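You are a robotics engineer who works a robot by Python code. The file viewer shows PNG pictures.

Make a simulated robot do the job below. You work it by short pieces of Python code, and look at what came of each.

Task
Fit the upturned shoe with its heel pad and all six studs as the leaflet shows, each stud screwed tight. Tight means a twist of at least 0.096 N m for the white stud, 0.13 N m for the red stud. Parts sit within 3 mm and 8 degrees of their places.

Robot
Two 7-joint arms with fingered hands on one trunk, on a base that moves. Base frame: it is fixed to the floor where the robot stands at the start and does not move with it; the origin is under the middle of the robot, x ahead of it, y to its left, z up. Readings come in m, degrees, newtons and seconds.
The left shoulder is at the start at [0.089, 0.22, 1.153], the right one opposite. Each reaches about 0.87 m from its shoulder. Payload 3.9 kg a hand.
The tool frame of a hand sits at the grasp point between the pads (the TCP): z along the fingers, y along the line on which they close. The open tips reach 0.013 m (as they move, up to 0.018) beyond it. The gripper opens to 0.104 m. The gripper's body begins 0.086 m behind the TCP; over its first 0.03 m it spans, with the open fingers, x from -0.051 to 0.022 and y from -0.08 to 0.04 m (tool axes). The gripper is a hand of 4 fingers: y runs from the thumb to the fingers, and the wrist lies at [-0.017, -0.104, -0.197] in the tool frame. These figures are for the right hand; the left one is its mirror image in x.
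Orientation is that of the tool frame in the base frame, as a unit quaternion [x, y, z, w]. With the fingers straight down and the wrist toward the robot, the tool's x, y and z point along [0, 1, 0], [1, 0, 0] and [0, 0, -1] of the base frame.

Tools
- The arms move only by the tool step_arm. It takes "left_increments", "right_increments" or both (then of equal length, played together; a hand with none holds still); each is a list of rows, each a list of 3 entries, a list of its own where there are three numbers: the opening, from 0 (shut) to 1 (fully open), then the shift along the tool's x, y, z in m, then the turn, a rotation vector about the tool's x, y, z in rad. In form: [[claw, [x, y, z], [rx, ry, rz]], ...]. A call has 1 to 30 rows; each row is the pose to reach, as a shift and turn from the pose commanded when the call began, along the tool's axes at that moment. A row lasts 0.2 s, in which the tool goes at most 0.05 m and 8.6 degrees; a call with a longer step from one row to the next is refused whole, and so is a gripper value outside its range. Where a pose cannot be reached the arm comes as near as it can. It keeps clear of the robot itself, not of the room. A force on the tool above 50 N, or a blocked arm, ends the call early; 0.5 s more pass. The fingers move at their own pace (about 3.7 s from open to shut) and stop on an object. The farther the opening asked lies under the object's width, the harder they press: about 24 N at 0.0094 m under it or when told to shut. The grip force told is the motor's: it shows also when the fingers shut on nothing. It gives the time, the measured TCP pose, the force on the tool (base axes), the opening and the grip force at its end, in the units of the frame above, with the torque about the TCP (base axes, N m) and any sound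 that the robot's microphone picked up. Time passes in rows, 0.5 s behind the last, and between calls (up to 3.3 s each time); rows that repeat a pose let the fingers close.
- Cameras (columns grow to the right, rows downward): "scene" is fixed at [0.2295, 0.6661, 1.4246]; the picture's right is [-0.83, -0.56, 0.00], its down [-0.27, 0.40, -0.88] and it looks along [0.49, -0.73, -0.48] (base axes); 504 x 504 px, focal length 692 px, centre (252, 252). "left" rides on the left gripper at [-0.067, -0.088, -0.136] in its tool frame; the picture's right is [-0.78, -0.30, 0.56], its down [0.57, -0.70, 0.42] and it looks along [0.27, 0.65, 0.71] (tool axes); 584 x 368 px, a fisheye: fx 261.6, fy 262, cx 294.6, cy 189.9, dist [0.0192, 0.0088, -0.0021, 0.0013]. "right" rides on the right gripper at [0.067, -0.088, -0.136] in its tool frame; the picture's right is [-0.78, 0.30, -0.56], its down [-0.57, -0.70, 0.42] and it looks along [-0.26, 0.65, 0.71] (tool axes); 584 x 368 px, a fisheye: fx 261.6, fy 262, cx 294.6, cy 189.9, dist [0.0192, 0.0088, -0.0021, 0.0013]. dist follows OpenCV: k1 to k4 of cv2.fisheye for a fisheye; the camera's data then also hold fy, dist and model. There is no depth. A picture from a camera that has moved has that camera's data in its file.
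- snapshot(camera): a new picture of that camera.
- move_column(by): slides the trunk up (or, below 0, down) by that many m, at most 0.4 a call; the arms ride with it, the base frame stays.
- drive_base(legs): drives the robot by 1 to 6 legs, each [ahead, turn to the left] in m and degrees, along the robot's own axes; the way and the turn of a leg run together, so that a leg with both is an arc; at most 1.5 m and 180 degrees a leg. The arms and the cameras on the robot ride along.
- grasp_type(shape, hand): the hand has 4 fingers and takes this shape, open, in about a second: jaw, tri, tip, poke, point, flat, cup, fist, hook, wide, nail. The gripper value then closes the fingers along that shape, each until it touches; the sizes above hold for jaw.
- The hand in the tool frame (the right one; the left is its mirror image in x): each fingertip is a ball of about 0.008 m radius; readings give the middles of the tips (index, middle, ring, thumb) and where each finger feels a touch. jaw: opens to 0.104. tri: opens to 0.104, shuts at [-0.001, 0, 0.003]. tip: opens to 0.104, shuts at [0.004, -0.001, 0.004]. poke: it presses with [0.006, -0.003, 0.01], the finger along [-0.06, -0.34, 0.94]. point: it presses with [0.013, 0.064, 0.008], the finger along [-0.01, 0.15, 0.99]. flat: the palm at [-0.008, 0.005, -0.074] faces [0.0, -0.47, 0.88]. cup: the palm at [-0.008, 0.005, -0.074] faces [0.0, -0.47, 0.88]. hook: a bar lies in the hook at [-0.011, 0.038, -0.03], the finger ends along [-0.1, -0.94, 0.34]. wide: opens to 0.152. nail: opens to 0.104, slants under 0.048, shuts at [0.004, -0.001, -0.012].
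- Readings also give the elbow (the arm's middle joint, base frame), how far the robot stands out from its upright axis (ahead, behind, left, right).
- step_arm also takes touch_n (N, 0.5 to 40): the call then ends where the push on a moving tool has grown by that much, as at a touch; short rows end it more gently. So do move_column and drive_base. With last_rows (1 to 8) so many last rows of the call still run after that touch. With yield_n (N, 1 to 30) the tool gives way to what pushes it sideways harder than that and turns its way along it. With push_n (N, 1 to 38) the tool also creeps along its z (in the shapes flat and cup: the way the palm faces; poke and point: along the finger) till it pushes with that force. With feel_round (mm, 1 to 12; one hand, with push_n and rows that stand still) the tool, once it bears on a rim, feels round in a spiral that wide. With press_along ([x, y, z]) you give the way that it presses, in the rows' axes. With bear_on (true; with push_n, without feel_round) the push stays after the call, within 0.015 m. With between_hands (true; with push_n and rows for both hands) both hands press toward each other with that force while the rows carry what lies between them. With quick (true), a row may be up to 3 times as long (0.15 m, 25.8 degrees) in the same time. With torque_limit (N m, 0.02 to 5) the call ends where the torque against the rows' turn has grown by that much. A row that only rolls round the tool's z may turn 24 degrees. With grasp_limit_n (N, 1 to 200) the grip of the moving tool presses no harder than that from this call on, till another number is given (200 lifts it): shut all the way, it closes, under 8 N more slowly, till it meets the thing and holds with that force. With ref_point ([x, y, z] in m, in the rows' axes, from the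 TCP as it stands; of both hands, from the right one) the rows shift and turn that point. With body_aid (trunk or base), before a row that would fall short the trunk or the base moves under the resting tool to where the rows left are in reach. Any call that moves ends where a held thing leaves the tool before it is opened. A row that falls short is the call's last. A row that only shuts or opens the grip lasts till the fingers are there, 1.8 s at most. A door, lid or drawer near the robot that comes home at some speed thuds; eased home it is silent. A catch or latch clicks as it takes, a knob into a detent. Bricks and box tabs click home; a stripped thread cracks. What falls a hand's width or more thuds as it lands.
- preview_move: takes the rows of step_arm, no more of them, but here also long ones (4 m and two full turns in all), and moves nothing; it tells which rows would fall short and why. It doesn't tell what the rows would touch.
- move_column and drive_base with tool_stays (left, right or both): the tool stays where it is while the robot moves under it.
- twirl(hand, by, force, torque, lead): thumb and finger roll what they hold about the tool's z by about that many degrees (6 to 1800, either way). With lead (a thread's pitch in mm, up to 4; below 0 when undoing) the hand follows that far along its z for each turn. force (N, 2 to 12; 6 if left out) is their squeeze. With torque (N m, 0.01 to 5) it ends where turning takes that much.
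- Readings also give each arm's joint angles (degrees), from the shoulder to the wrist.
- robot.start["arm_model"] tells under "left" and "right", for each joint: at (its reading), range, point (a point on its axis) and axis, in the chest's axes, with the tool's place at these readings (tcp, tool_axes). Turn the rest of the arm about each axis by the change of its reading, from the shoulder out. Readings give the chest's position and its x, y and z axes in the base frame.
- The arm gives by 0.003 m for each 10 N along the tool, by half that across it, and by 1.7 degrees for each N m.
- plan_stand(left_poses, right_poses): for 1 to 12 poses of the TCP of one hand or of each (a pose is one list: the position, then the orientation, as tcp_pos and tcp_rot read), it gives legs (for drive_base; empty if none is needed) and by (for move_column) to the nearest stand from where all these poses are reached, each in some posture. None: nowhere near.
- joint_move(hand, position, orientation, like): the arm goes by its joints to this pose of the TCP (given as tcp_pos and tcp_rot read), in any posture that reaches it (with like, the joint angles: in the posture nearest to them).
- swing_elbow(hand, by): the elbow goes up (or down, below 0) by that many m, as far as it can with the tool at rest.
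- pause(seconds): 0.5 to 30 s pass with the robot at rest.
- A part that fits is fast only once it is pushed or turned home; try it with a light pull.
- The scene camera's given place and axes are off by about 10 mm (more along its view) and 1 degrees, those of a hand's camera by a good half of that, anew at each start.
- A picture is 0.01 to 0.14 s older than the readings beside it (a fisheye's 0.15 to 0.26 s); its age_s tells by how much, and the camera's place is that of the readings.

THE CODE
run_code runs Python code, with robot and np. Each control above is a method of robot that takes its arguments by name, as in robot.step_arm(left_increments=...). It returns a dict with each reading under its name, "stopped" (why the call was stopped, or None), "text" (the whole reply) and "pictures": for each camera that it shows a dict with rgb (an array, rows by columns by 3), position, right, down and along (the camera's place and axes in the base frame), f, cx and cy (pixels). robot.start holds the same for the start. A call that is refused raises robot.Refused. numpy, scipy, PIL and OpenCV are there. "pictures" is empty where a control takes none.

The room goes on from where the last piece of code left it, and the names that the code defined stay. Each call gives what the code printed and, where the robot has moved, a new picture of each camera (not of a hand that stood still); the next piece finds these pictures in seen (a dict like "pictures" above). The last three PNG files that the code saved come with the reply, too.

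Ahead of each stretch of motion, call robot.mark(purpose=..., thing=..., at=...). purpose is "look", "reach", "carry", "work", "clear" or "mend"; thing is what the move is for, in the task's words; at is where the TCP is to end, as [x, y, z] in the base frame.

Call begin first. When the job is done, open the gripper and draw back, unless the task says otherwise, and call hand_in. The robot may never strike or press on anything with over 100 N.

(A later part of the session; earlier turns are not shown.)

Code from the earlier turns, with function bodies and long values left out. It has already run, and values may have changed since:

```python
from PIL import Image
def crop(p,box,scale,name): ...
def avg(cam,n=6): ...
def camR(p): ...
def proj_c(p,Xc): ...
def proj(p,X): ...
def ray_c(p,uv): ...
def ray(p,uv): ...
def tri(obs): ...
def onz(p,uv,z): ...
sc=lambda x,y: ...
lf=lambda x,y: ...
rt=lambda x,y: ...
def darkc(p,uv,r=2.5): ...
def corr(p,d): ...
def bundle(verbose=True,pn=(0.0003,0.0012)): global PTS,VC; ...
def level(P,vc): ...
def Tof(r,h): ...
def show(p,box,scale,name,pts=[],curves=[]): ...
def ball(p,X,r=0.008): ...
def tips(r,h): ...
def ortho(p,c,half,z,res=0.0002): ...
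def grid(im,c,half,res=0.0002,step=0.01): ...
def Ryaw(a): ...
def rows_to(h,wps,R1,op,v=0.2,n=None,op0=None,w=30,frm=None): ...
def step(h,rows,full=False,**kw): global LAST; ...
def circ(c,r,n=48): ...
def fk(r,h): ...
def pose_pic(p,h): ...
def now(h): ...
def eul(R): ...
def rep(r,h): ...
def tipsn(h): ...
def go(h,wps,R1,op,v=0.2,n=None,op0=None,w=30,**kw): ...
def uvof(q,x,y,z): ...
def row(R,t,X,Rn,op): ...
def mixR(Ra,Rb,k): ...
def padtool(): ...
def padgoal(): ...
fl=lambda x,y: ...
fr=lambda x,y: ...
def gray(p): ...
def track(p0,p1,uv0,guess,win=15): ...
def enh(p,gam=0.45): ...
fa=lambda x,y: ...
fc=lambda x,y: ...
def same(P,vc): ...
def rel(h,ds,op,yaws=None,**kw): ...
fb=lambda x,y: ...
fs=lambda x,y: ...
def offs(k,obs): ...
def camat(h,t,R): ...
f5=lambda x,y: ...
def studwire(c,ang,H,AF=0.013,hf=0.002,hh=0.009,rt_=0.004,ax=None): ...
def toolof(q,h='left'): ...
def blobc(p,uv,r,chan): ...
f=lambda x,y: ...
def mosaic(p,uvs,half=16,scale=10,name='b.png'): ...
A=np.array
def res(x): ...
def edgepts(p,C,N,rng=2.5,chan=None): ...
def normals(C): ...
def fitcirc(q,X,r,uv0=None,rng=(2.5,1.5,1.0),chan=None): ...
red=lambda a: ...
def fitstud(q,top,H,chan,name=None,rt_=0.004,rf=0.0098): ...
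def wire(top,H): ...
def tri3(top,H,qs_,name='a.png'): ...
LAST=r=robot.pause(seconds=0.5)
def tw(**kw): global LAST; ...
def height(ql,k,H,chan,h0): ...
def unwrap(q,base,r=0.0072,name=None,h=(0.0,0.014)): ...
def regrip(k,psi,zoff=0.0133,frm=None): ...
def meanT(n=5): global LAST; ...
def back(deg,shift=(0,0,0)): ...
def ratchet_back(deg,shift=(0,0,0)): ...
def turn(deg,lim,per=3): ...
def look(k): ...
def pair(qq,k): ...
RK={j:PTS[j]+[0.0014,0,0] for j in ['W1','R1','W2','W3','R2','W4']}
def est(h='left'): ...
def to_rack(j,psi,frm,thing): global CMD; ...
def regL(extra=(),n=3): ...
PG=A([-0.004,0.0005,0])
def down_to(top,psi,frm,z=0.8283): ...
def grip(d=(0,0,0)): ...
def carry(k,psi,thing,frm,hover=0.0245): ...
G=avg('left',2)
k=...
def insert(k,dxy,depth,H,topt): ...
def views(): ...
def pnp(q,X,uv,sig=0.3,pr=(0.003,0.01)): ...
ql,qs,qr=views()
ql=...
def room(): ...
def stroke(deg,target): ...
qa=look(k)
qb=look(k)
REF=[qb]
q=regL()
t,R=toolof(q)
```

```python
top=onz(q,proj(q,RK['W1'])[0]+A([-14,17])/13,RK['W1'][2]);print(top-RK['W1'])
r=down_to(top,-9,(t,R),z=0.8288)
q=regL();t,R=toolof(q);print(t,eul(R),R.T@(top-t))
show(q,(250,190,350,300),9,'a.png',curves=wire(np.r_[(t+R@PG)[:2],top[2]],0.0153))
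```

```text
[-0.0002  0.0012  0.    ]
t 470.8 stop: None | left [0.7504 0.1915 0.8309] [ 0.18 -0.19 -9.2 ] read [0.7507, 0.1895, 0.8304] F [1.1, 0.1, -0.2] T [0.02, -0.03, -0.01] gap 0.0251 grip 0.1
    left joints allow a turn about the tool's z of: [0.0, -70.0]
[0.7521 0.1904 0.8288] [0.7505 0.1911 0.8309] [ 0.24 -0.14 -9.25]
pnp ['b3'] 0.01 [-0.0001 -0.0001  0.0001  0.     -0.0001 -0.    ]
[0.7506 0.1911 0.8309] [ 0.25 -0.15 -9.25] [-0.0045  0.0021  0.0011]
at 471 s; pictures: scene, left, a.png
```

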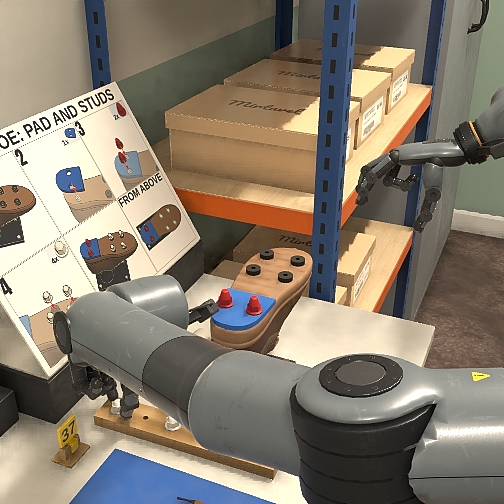

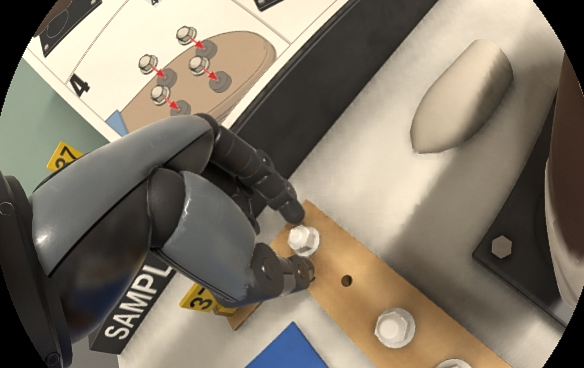

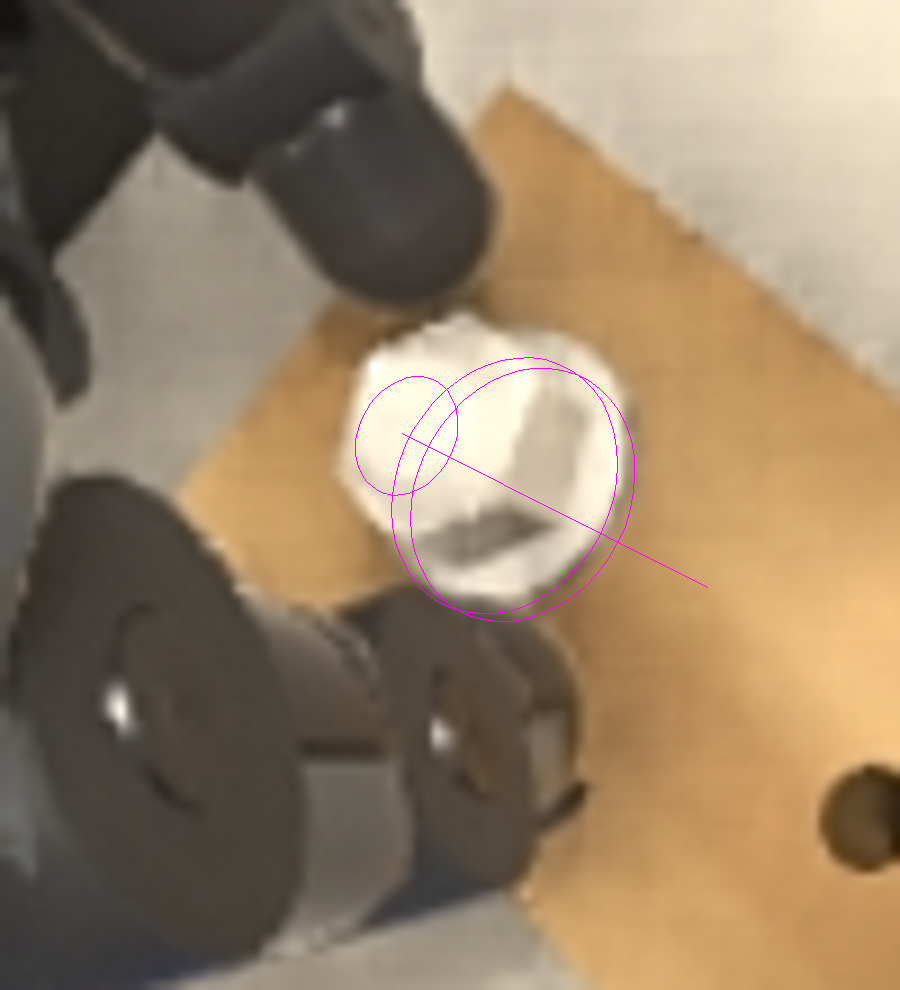

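```python
HW=0.0153
def grip(d=(0,0,0)):
    d=list(map(float,d));return step('left',[[0.21,d,[0,0,0]]]*(2 if np.linalg.norm(d)>0.001 else 1)+[[0.0,d,[0,0,0]]],grasp_limit_n=10)
def pick_and_carry(d,k,psi,frm):
    global G,ql,qs,qr,top,t,R
    r=grip(d);G=avg('left',2);tc=r.get('left_touch')
    if not(tc and tc[0] and tc[3]): print('no grip');return
    t0=(frm[0]+frm[1]@A(d)+est()[0])/2
    r=carry(k,psi,'white stud',(t0,mixR(frm[1],est()[1],.5)),hover=0.027)
    ql,qs,qr=views();t,R=toolof(ql);print(t,eul(R))
    top=t+R@(PG+[0,0,-0.001]);print(top-PTS[k],proj(ql,top))
    tri3(top,HW,[(ql,30),(qs,20),(qr,20)])
    Image.fromarray(np.hstack([show(G,(278,212,338,272),10,None),show(ql,(278,212,338,272),10,None,curves=[circ(PTS[k],0.0102)])])).save('b.png')
k='sMF';FREE=['sMN','sFF','sFN']
pick_and_carry((-0.0003,0.0017,0.0012),k,12,(t,R))
```

```text
t 472.5 stop: None | left [0.751  0.1894 0.8283] [ 0.17 -0.08 -9.29] read [0.7517, 0.1891, 0.8298] F [0.6, 1.1, 1.0] T [0.02, -0.02, -0.02] gap 0.0097 grip 9.9
    left_mean force: [0.11, 0.0, 0.64]
    left_touch: [[-0.0056, 0.0071, 0.0061], -, -, [-0.0011, -0.0084, 0.0034]]
    right_mean force: [0.02, -0.15, 0.06]
    left joints allow a turn about the tool's z of: [0.0, -70.0]
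t 476.6 stop: None | left [ 0.6825 -0.0247  0.978 ] [-0.31 -0.03 11.89] read [0.6841, -0.0247, 0.978] F [-0.3, 0.6, 0.3] T [0.0, 0.02, 0.0] gap 0.0107 grip 10.5
    left_mean force: [-0.53, -0.48, 0.1]
    left_touch: [[-0.0065, 0.006, 0.0034], -, -, [-0.0007, -0.0083, 0.0037]]
    right_mean force: [-0.47, 0.01, -0.03]
    left joints allow a turn about the tool's z of: [40.0, -50.0]
pnp ['sMN', 'sFF', 'sFN'] 0.14 [ 0.0008 -0.0007  0.0008  0.0008  0.0003  0.0005]
[ 0.6841 -0.0252  0.9773] [-0.4   0.01 11.83]
[ 0.0015 -0.0006  0.0275] [[292.8587 237.2296]]
at 477 s; pictures: scene, left, a.png, b.png
```

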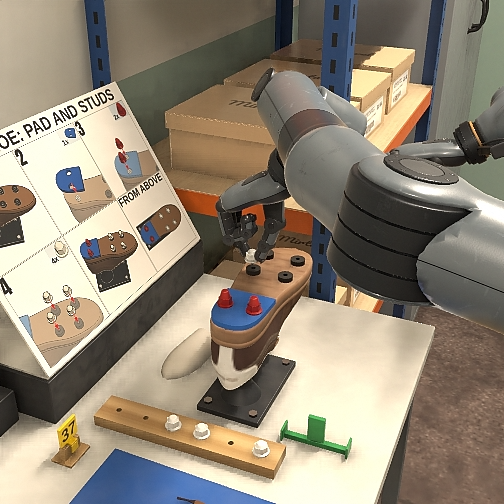

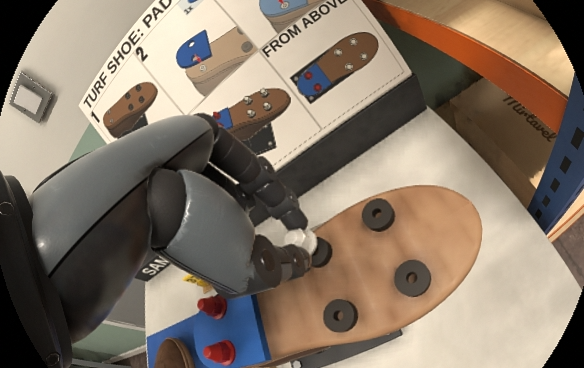

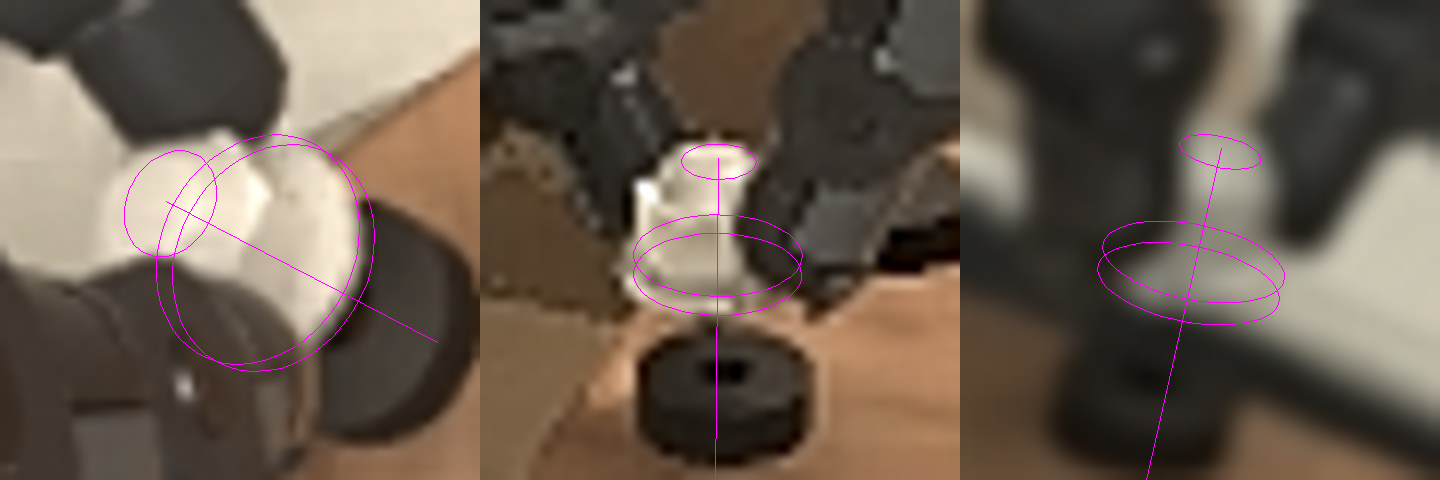

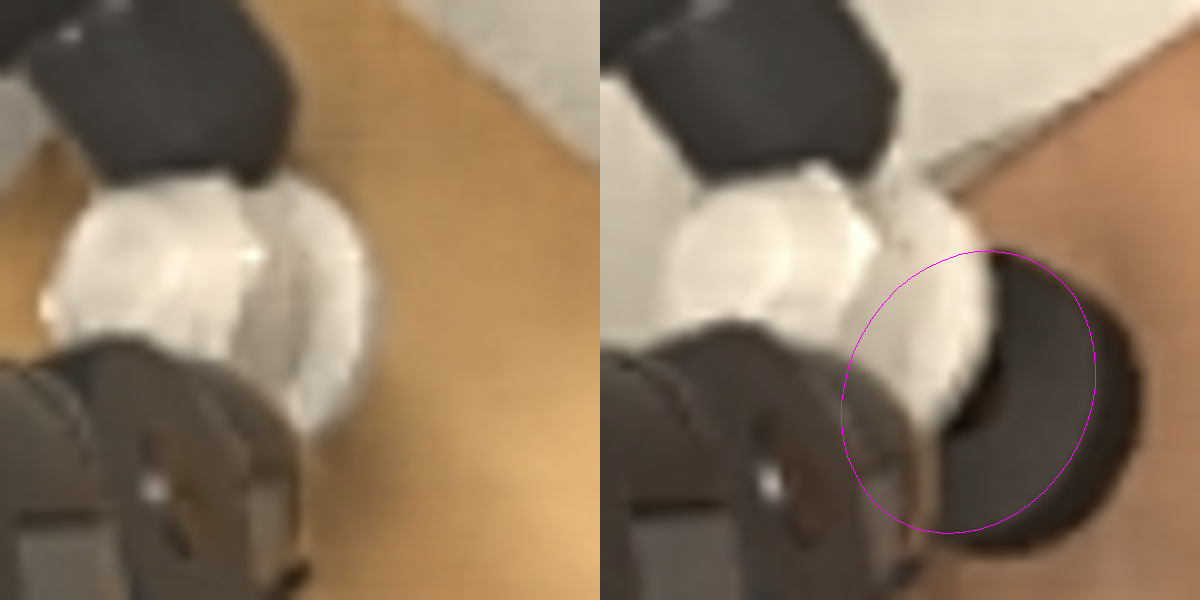

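```python
ql=insert(k,(-0.0019,-0.0002),0.009,HW,A([-0.0032,0.0008,-0.001]))
show(ql,(278,212,338,272),12,'b.png',curves=[circ(PTS[k],0.0102)])
```

```text
t 478.7 stop: stopped in row 6 (left hand): the force on the tool changed by as much as was asked; the commanded pose now lies on the row's line, as far along as the tool got | left [ 0.6817 -0.0254  0.9679] [-0.42  0.02 11.94] read [0.6817, -0.0252, 0.9693] F [0.3, -0.2, -0.2] T [0.0, -0.02, 0.01] gap 0.0107 grip 10.2
    left_touch: [[-0.0068, 0.008, 0.0042], -, -, [-0.0015, -0.0075, 0.0029]]
    left joints allow a turn about the tool's z of: [40.0, -50.0]
    stopped in row 6 (left hand): the force on the tool changed by as much as was asked; the commanded pose now lies on the row's line, as far along as the tool got
pnp ['sMN', 'sFF', 'sFN', 'b2'] 0.28 [ 0.001  -0.0003  0.0007  0.0017 -0.0002 -0.    ]
[ 0.6824 -0.0253  0.9679] [-0.37 -0.07 11.94] top [-0.0001  0.0001  0.0181]
at 479 s; pictures: scene, left, a.png, b.png
```

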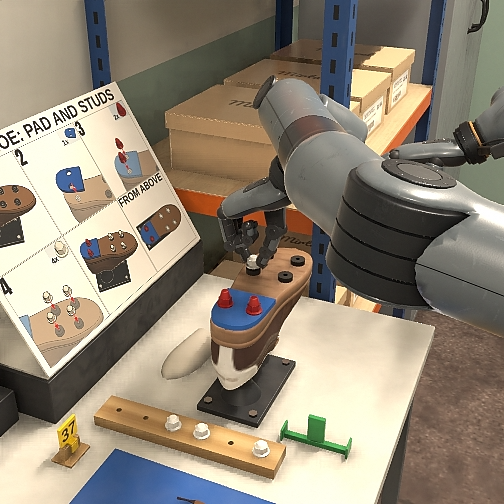

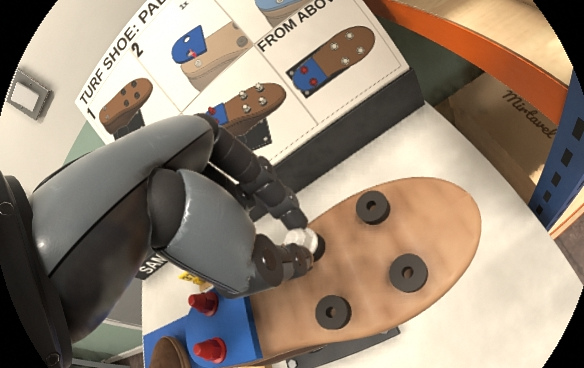

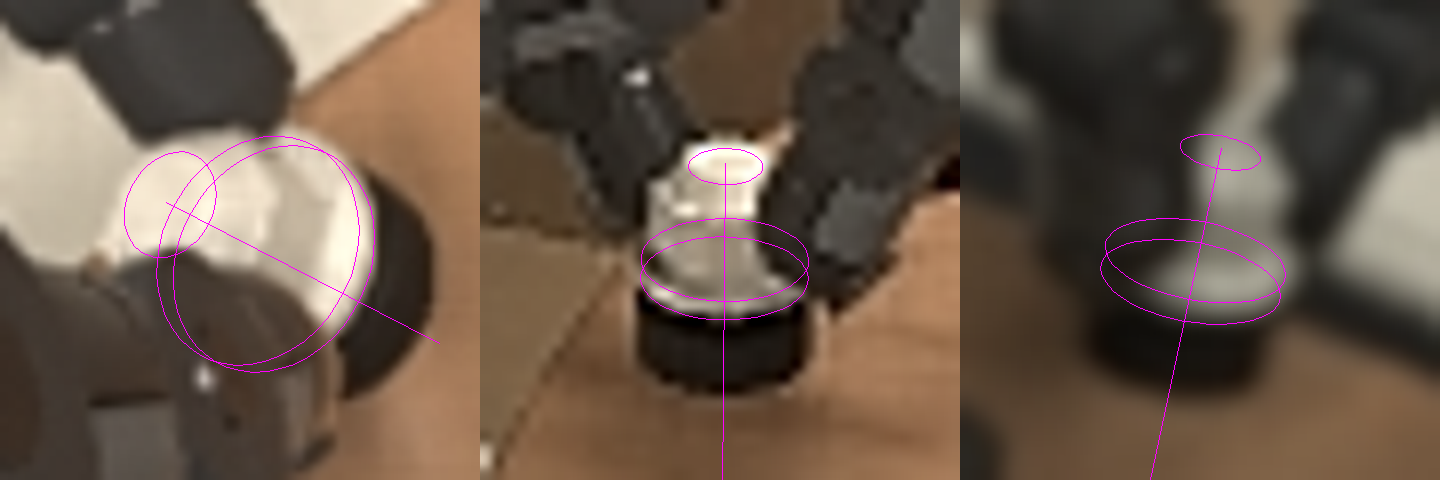

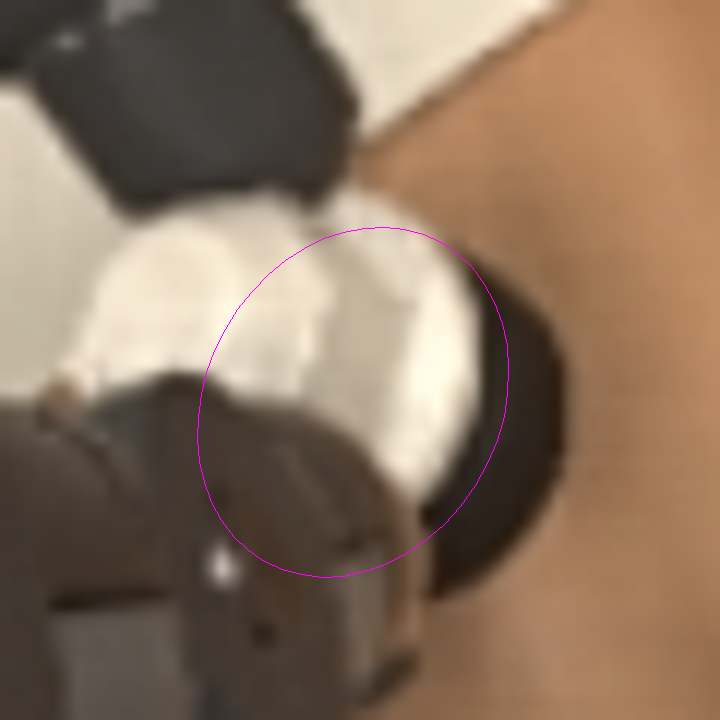

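```python
lum=lambda a:a.mean(2)
def hflange(ql,k,h0):
    def model(h): return proj(ql,circ(PTS[k]+[0,0,h],0.0099,73))[:-1]
    u=(proj(ql,PTS[k]+[0,0,.01])-proj(ql,PTS[k]))[0];u/=np.linalg.norm(u);h=h0
    for g in (3,1.5):
        C=model(h);N=normals(C);m=(N@u<-0.75)&(N[:,1]<0.45);d,w=edgepts(ql,C[m],N[m],g,lum)
        J=((model(h+0.001)-C)[m]*N[m]).sum(1);h+=0.001*np.median(d/J)
    return round(h*1000,2)
print(hflange(ql,k,0.003))
robot.mark(purpose='work',thing='white stud',at=(PTS[k]+[0,0.003,0.014]).tolist())
qq=[]
for i in range(2):
    r=tw(by=480,lead=0.9,force=6,torque=0.06);ql=look(k);print('flange',hflange(ql,k,0.002),r['left_joint angles']);qq.append(ql)
    t,R=toolof(ql)
    if r['stopped'] or r['fingers rolled']<479 or np.linalg.norm((R.T@(PTS[k]-t))[:2])>0.006: break
pair(qq,k)
```

```text
2.86
t 538.1 stop: None | left [ 0.6793 -0.0283  0.9681] [ 1.03 -1.65 -9.59] read [0.6796, -0.0284, 0.9679] F [1.3, 0.2, 0.1] T [-0.01, 0.01, 0.0] gap 0.0164 grip 0.2
    left_mean force: [0.3, -0.13, 0.36]
    right_mean force: [-0.31, -0.32, 0.0]
    fingers rolled: 440.0
    strokes: 10
pnp ['sMN', 'sFF', 'sFN', 'b2'] 0.24 [ 0.0009  0.0003  0.0011 -0.0008  0.0002  0.0003]
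  tool [ 0.6794 -0.028   0.9664] [ 1.02 -1.65 -9.63] stud in tool [0.0002 0.0043 0.0057] tips [-0.0075, 0.0182, 0.0039] [-0.0002, -0.0128, 0.0035]
flange 1.53 [94.7, 37.1, -84.4, 68.5, -106.3, 57.6, -131.0]
at 538 s; pictures: scene, left, a.png, b.png
```

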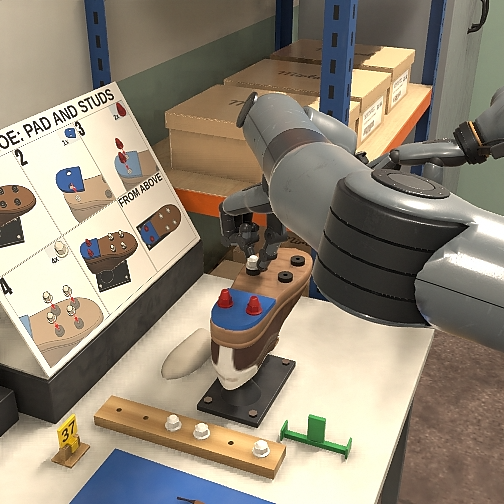

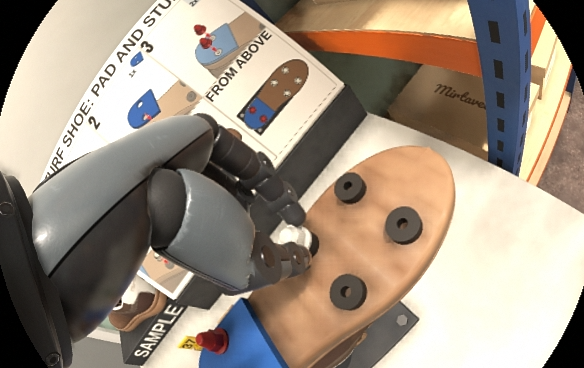

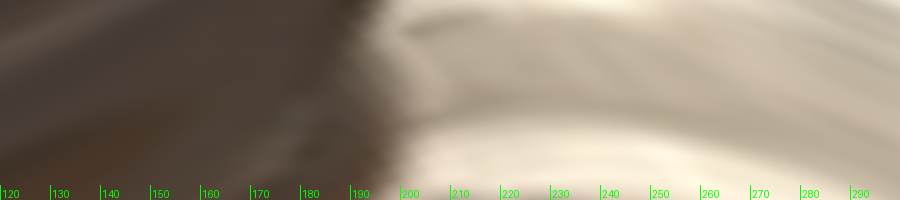

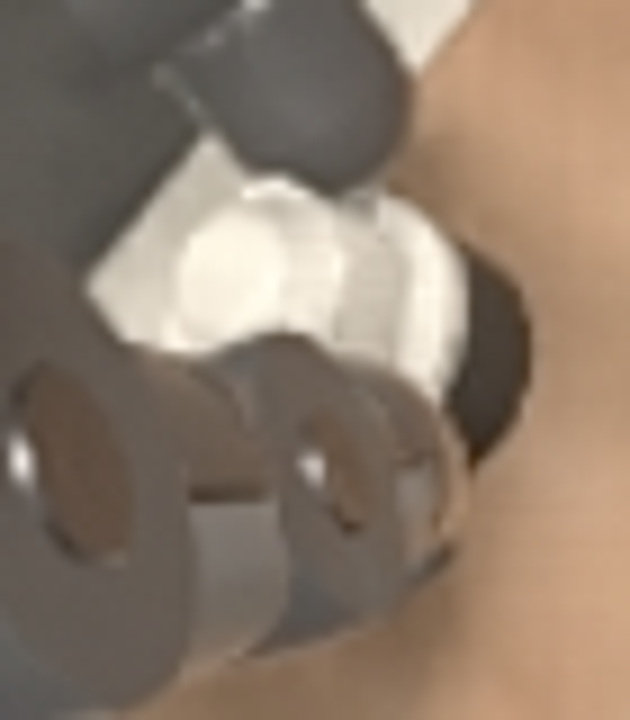

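```python
r=tw(by=480,lead=1.0,force=6,torque=0.06);ql=look(k);print('flange',hflange(ql,k,0.001),r['left_joint angles'])
pair([ql],k)
```

```text
t 594.0 stop: None | left [ 0.6794 -0.0285  0.9662] [  1.91  -2.26 -11.35] read [0.6803, -0.0293, 0.9672] F [0.0, 0.1, 0.1] T [0.04, 0.04, 0.01] gap 0.0181 grip 0.0
    left_mean force: [0.21, -0.72, 0.1]
    right_mean force: [0.12, 0.24, -0.25]
    fingers rolled: 480.0
    strokes: 8
pnp ['sMN', 'sFF', 'b2'] 0.23 [ 0.0004  0.0001  0.0017  0.0004 -0.001   0.0009]
  tool [ 0.6811 -0.0284  0.9655] [  1.95  -2.3  -11.38] stud in tool [0.0004 0.0026 0.0047] tips [-0.0088, 0.0164, 0.0038] [0.0, -0.0168, 0.0028]
flange 0.79 [96.5, 37.0, -87.5, 68.4, -104.4, 55.3, -132.1]
at 594 s; pictures: scene, a.png, b.png
```

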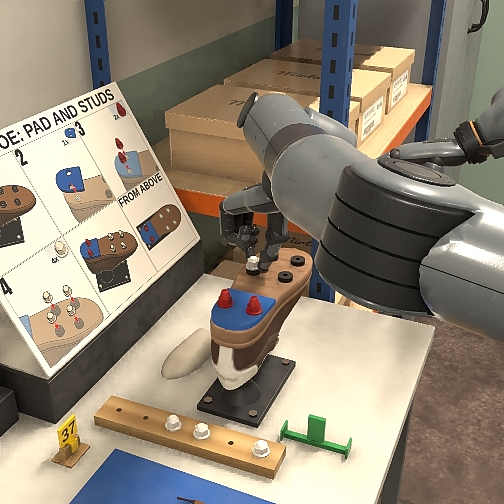

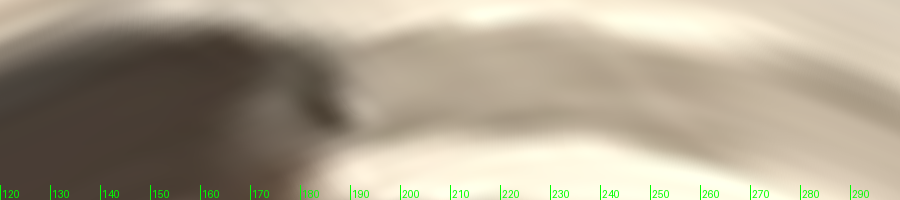

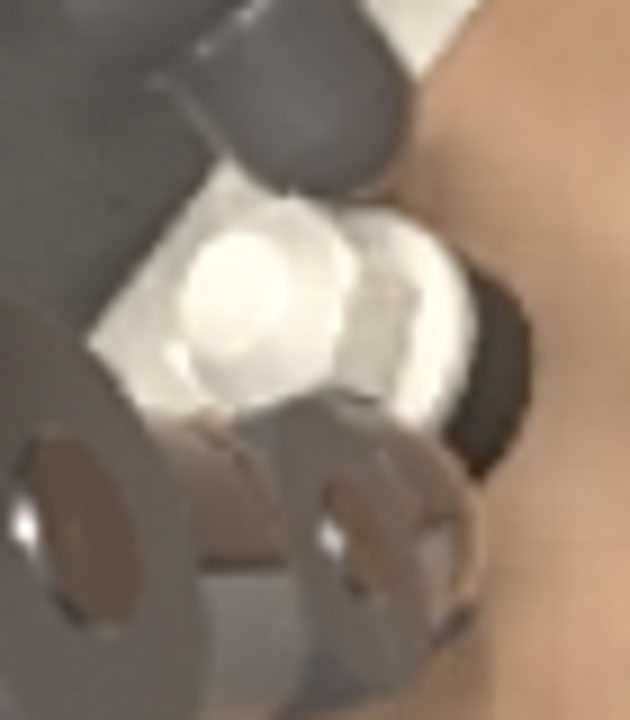

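```python
r=tw(by=480,lead=1.0,force=6,torque=0.06);ql=look(k);print('flange',hflange(ql,k,0.0),r['left_joint angles'])
pair([ql],k)
ql,qs,qr=views();tri3(PTS[k]+[0,0,0.0148],HW,[(ql,30),(qs,20),(qr,20)],'c.png')
```

```text
t 650.3 stop: None | left [ 0.6822 -0.0289  0.9663] [  2.49  -2.32 -11.53] read [0.6829, -0.0283, 0.9652] F [-0.1, 0.9, 0.2] T [0.0, -0.01, -0.02] gap 0.0211 grip 0.0
    left_mean force: [-0.31, -0.54, -0.2]
    right_mean force: [0.0, 0.0, 0.02]
    fingers rolled: 480.0
    strokes: 8
pnp ['sMN', 'sFF', 'sFN', 'b2'] 0.27 [ 0.0007  0.0001  0.0013 -0.0003 -0.0003  0.0007]
  tool [ 0.6831 -0.0281  0.9648] [  2.53  -2.29 -11.58] stud in tool [-0.0003  0.0007  0.0039] tips [-0.0082, 0.0172, 0.0044] [0.0, -0.0186, 0.0028]
flange -0.05 [97.5, 36.6, -89.1, 67.7, -103.4, 54.7, -132.5]
pnp ['sMN', 'sFF', 'sFN', 'b2'] 0.27 [ 0.0007  0.0001  0.0013 -0.0003 -0.0003  0.0007]
at 650 s; pictures: scene, a.png, b.png, c.png
```

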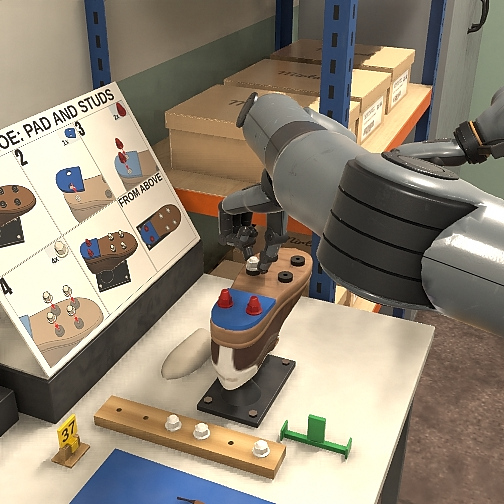

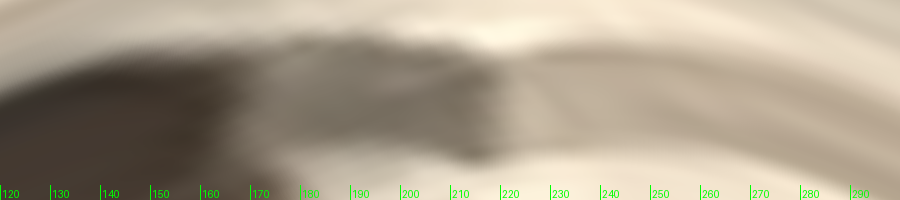

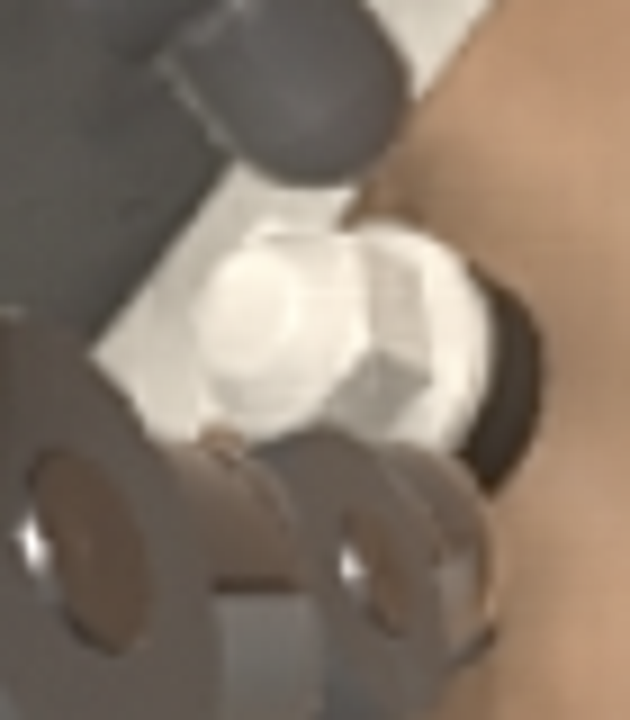

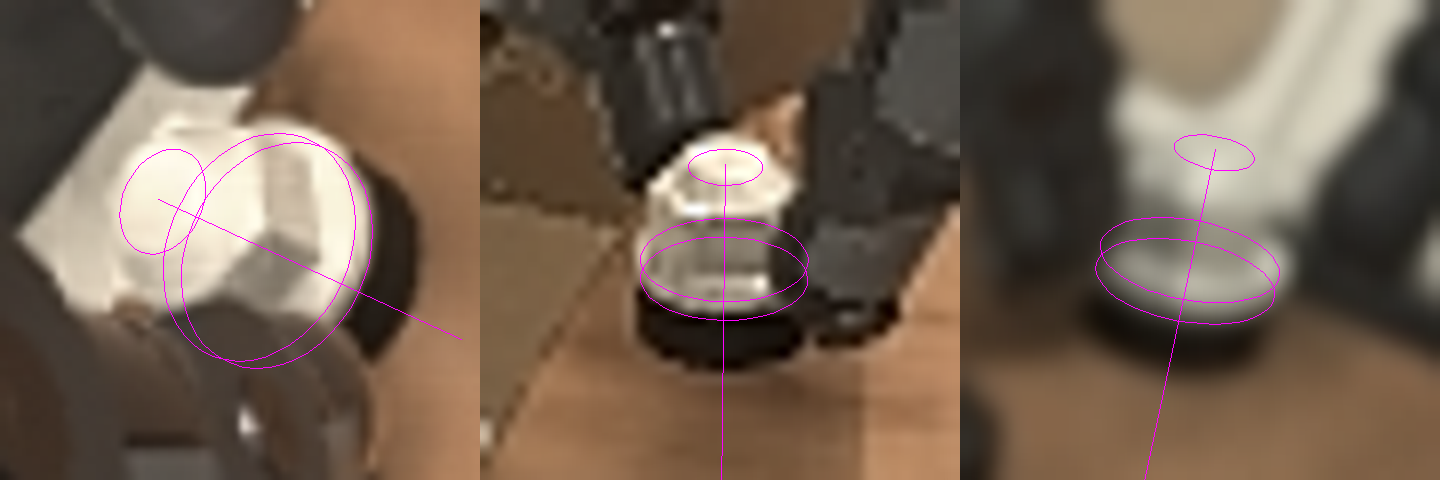

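```python
r=tw(by=360,lead=1.0,force=6,torque=0.05);ql=look(k);print('flange',hflange(ql,k,0.0),r['left_joint angles'])
pair([ql],k)
ql,qs,qr=views();tri3(PTS[k]+[0,0,0.0148],HW,[(ql,30),(qs,20),(qr,20)],'c.png')
```

```text
t 700.5 stop: None | left [ 0.6748 -0.0302  0.9638] [  3.95  -3.04 -10.68] read [0.6766, -0.0287, 0.9637] F [0.1, 0.3, -0.1] T [-0.01, -0.01, 0.02] gap 0.017 grip 0.1
    left_mean force: [-0.44, -1.22, 0.14]
    left_touch: [[-0.0057, 0.01, 0.0045], -, -, -]
    right_mean force: [0.01, 0.02, -0.01]
    fingers rolled: 360.0
    strokes: 7
pnp ['sMN', 'sFF', 'sFN', 'b2'] 0.24 [ 0.0004 -0.0006  0.0011  0.0004 -0.0012  0.0003]
  tool [ 0.6769 -0.0295  0.9633] [  4.04  -3.09 -10.63] stud in tool [0.0022 0.0065 0.0029] tips [-0.008, 0.0157, 0.0032] [-0.0002, -0.014, 0.003]
flange -0.62 [99.1, 36.3, -91.0, 69.7, -105.2, 55.5, -128.5]
pnp ['sMN', 'sFF', 'sFN', 'b2'] 0.23 [ 0.0004 -0.0006  0.0011  0.0004 -0.0012  0.0003]
at 701 s; pictures: scene, left, a.png, b.png, c.png
```

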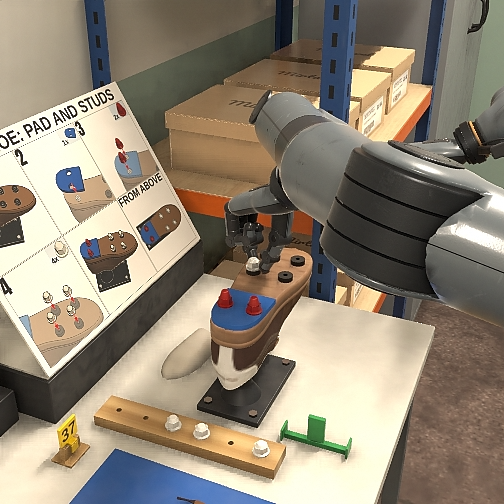

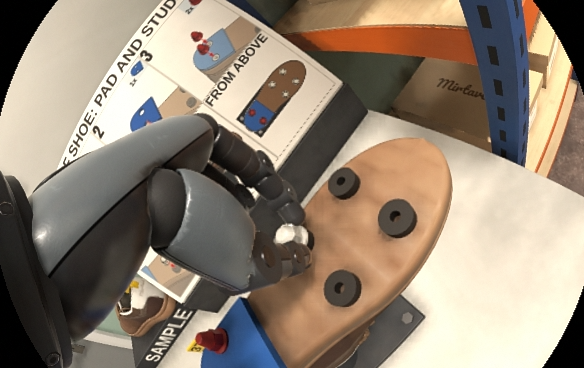

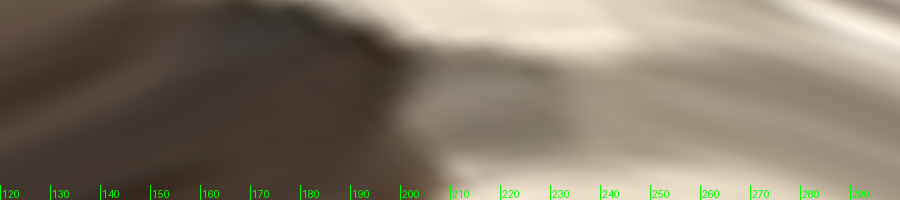

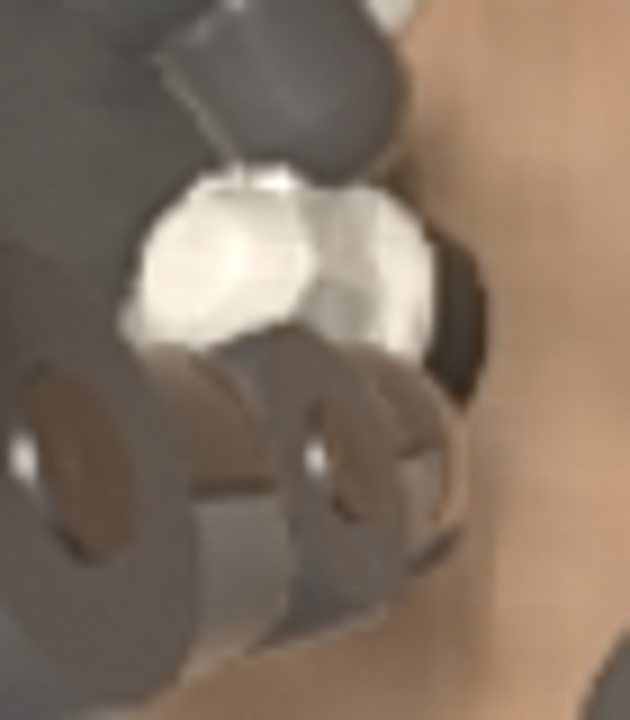

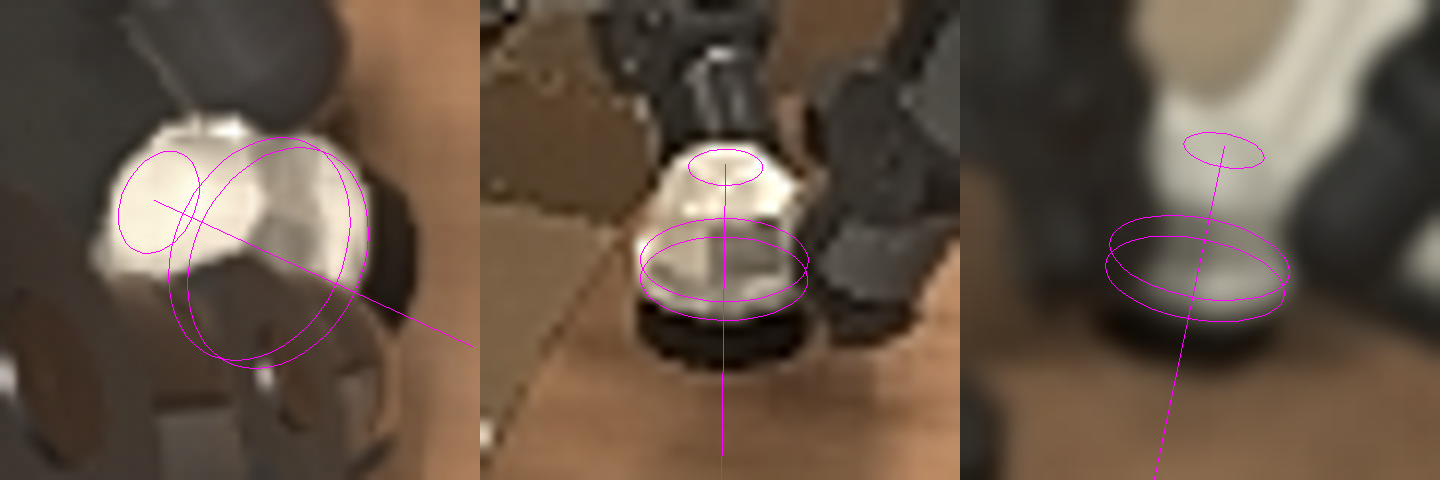

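```python
def stroke(deg,target):
    T0=LAST['left_torque'][2];T0=min(max(T0,0.0),0.12)
    return turn(deg,max(0.05,target-T0),per=2.0)
r=regrip(k,33,zoff=0.0128,frm=toolof(ql));qa=look(k)
r=stroke(58,0.135);meanT(3);qb=look(k);pair([qa,qb],k);print(hflange(qb,k,0.0))
```

```text
t 704.3 stop: None | left [ 0.6823 -0.0269  0.9644] [ 0.23  0.29 32.75] read [0.6821, -0.0261, 0.964] F [0.3, -0.7, 0.9] T [0.04, 0.01, 0.05] gap 0.0124 grip 23.9
    left_mean force: [-0.14, -0.24, -0.02]
    left_touch: [[-0.0072, 0.0051, 0.0029], -, -, [-0.0003, -0.0091, 0.0017]]
    right_mean force: [0.06, 0.07, -0.19]
    left joints allow a turn about the tool's z of: [60.0, -30.0]
pnp ['sFF', 'sFN'] 0.04 [ 0.0009 -0.0007  0.001   0.0006  0.0005  0.    ]
  tool [ 0.6833 -0.026   0.9632] [ 0.27  0.31 32.68] stud in tool [-0.0024 -0.0007  0.0024] tips [-0.0081, 0.0103, 0.0031] [0.0, -0.0135, 0.0018]
t 709.2 stop: stopped in row 14 (left hand): the torque grew by the amount asked; the commanded pose is now the measured one | left [ 0.6824 -0.0257  0.9641] [0.35 0.29 8.07] read [0.6834, -0.0253, 0.9641] F [1.4, 2.0, 1.0] T [-0.03, -0.02, 0.19] gap 0.0119 grip 23.7
    left_touch: [[-0.0075, 0.0064, 0.0032], -, -, [-0.0024, -0.0095, 0.0024]]
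    left joints allow a turn about the tool's z of: [40.0, -50.0]
    stopped in row 14 (left hand): the torque grew by the amount asked; the commanded pose is now the measured one
Tz [0.17 0.18 0.22] T [-0.0033 -0.0333  0.19  ] F [1.39   1.6467 0.12  ]
pnp ['sMN', 'sFF', 'sFN'] 0.05 [ 0.0004 -0.0006  0.0011  0.     -0.     -0.0007]
  tool [ 0.6837 -0.0255  0.9636] [0.31 0.22 8.01] stud in tool [-0.0029 -0.0002  0.0027] tips [-0.0081, 0.0103, 0.0031] [-0.0006, -0.0141, 0.0019]
-1.26
at 711 s; pictures: scene, left, a.png, b.png
```

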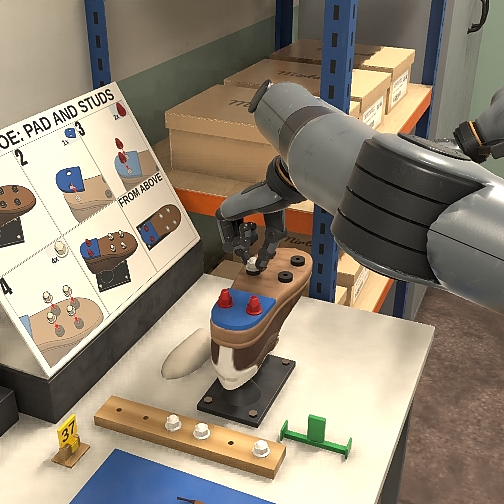

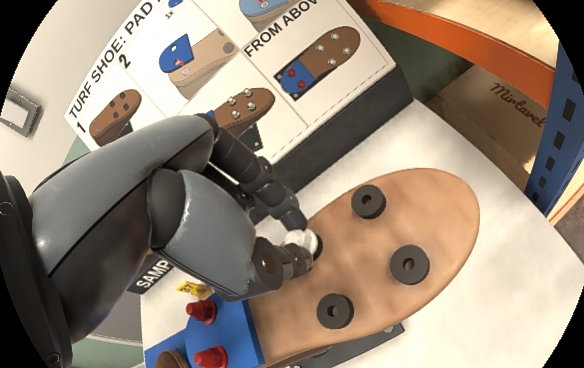

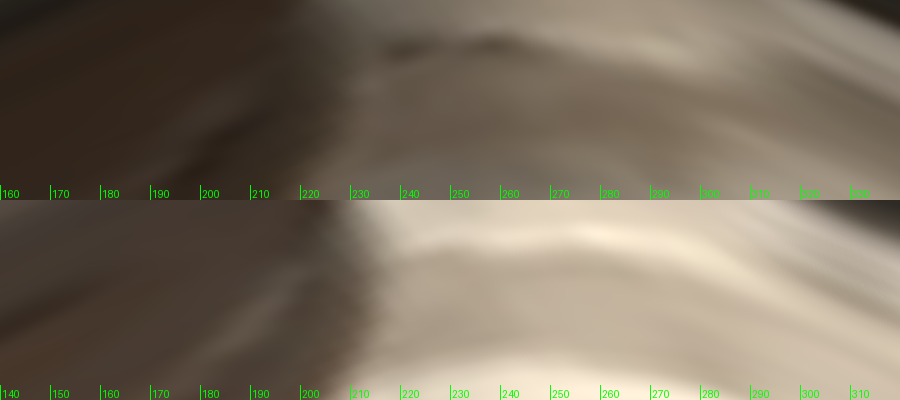

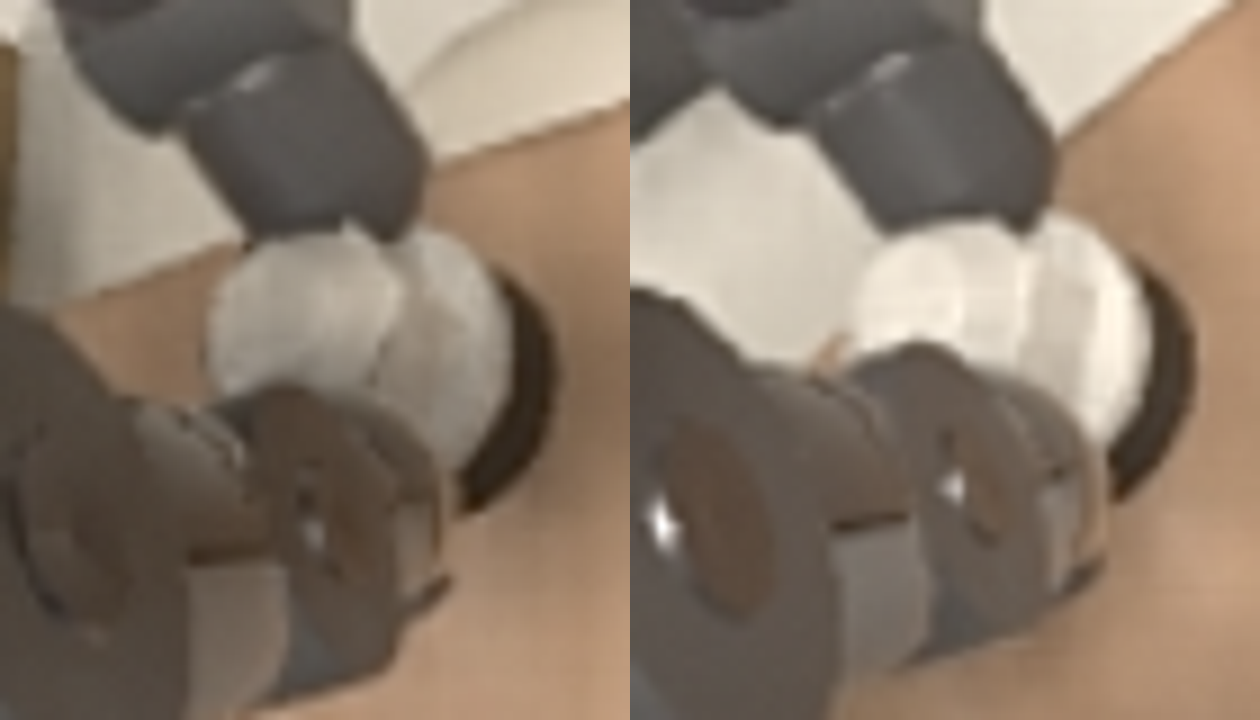

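```python
REF.append(qb)
to_rack('W2',-6,toolof(qb),('white stud','white stud'))
q=regL();t,R=toolof(q);print(t,eul(R))
show(q,(290,220,360,290),13,'a.png',curves=wire(RK['W2'],0.0153))
```

```text
t 712.2 stop: None | left [ 0.6824 -0.0244  0.9638] [0.31 0.22 7.63] read [0.6835, -0.0249, 0.9647] F [-0.2, -0.4, 0.3] T [-0.02, 0.0, 0.0] gap 0.0236 grip 0.0
    left_mean force: [0.67, 0.4, 0.05]
    right_mean force: [0.11, -0.05, -0.06]
    left joints allow a turn about the tool's z of: [40.0, -50.0]
t 715.7 stop: None | left [0.6747 0.1716 0.8672] [ 0.08  0.15 -6.23] read [0.6754, 0.1727, 0.866] F [-0.9, -0.2, 0.4] T [0.03, 0.02, -0.01] gap 0.0249 grip 0.1
    left joints allow a turn about the tool's z of: [10.0, -110.0]
[0.6746 0.1734 0.868 ] [0.6751 0.1729 0.8667] [ 0.05  0.09 -6.18] [82.3, 60.4, -91.5, 78.6, -103.6, 41.2, -139.9]
pnp ['b1', 'b2', 'b3'] 0.02 [-0.0003  0.0003  0.0004 -0.0002 -0.0004  0.0003]
[0.6753 0.1735 0.8664] [ 0.08  0.09 -6.18]
at 716 s; pictures: scene, left, a.png
```

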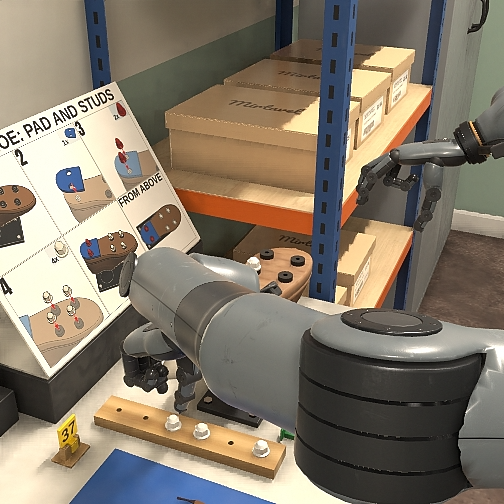

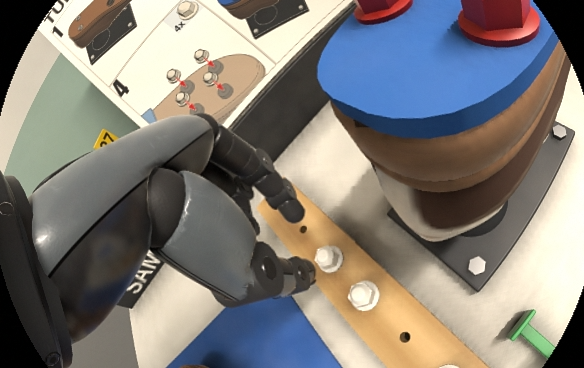

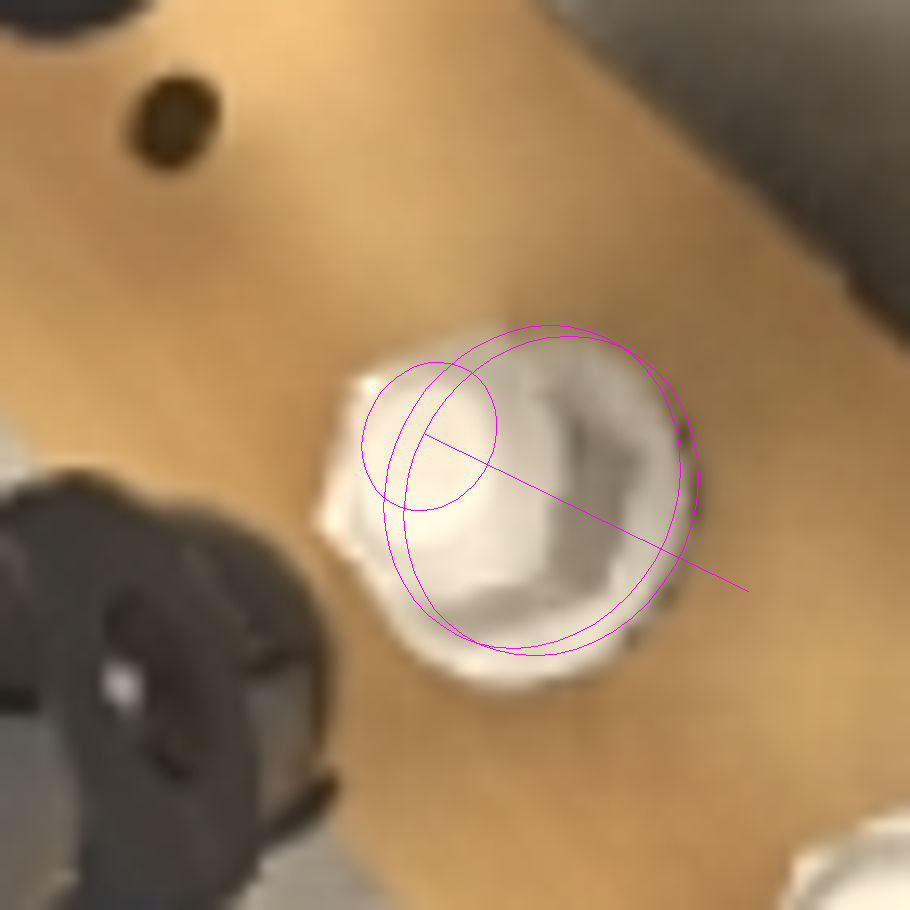

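```python
top=onz(q,proj(q,RK['W2'])[0]+A([-3,22])/13,RK['W2'][2]);print(top-RK['W2'])
r=down_to(top,-5,(t,R),z=0.8286)
q=regL();t,R=toolof(q);print(t,eul(R),R.T@(top-t))
show(q,(250,190,350,300),9,'a.png',curves=wire(np.r_[(t+R@PG)[:2],top[2]],0.0153))
```

```text
[-0.001   0.0008  0.    ]
t 718.0 stop: None | left [0.6703 0.1743 0.8325] [ 0.12  0.09 -5.27] read [0.6719, 0.1745, 0.8309] F [-0.1, 0.1, -0.1] T [0.03, -0.02, -0.02] gap 0.0237 grip 0.0
    left joints allow a turn about the tool's z of: [10.0, -110.0]
[0.673  0.1745 0.8286] [0.6711 0.1745 0.8316] [ 0.13  0.16 -5.26]
pnp ['b1'] 0.07 [-0.001  -0.0005  0.001   0.0003 -0.0008 -0.0001]
[0.6725 0.1752 0.8318] [ 0.16  0.11 -5.24] [-0.0047  0.0012  0.002 ]
at 718 s; pictures: scene, left, a.png
```

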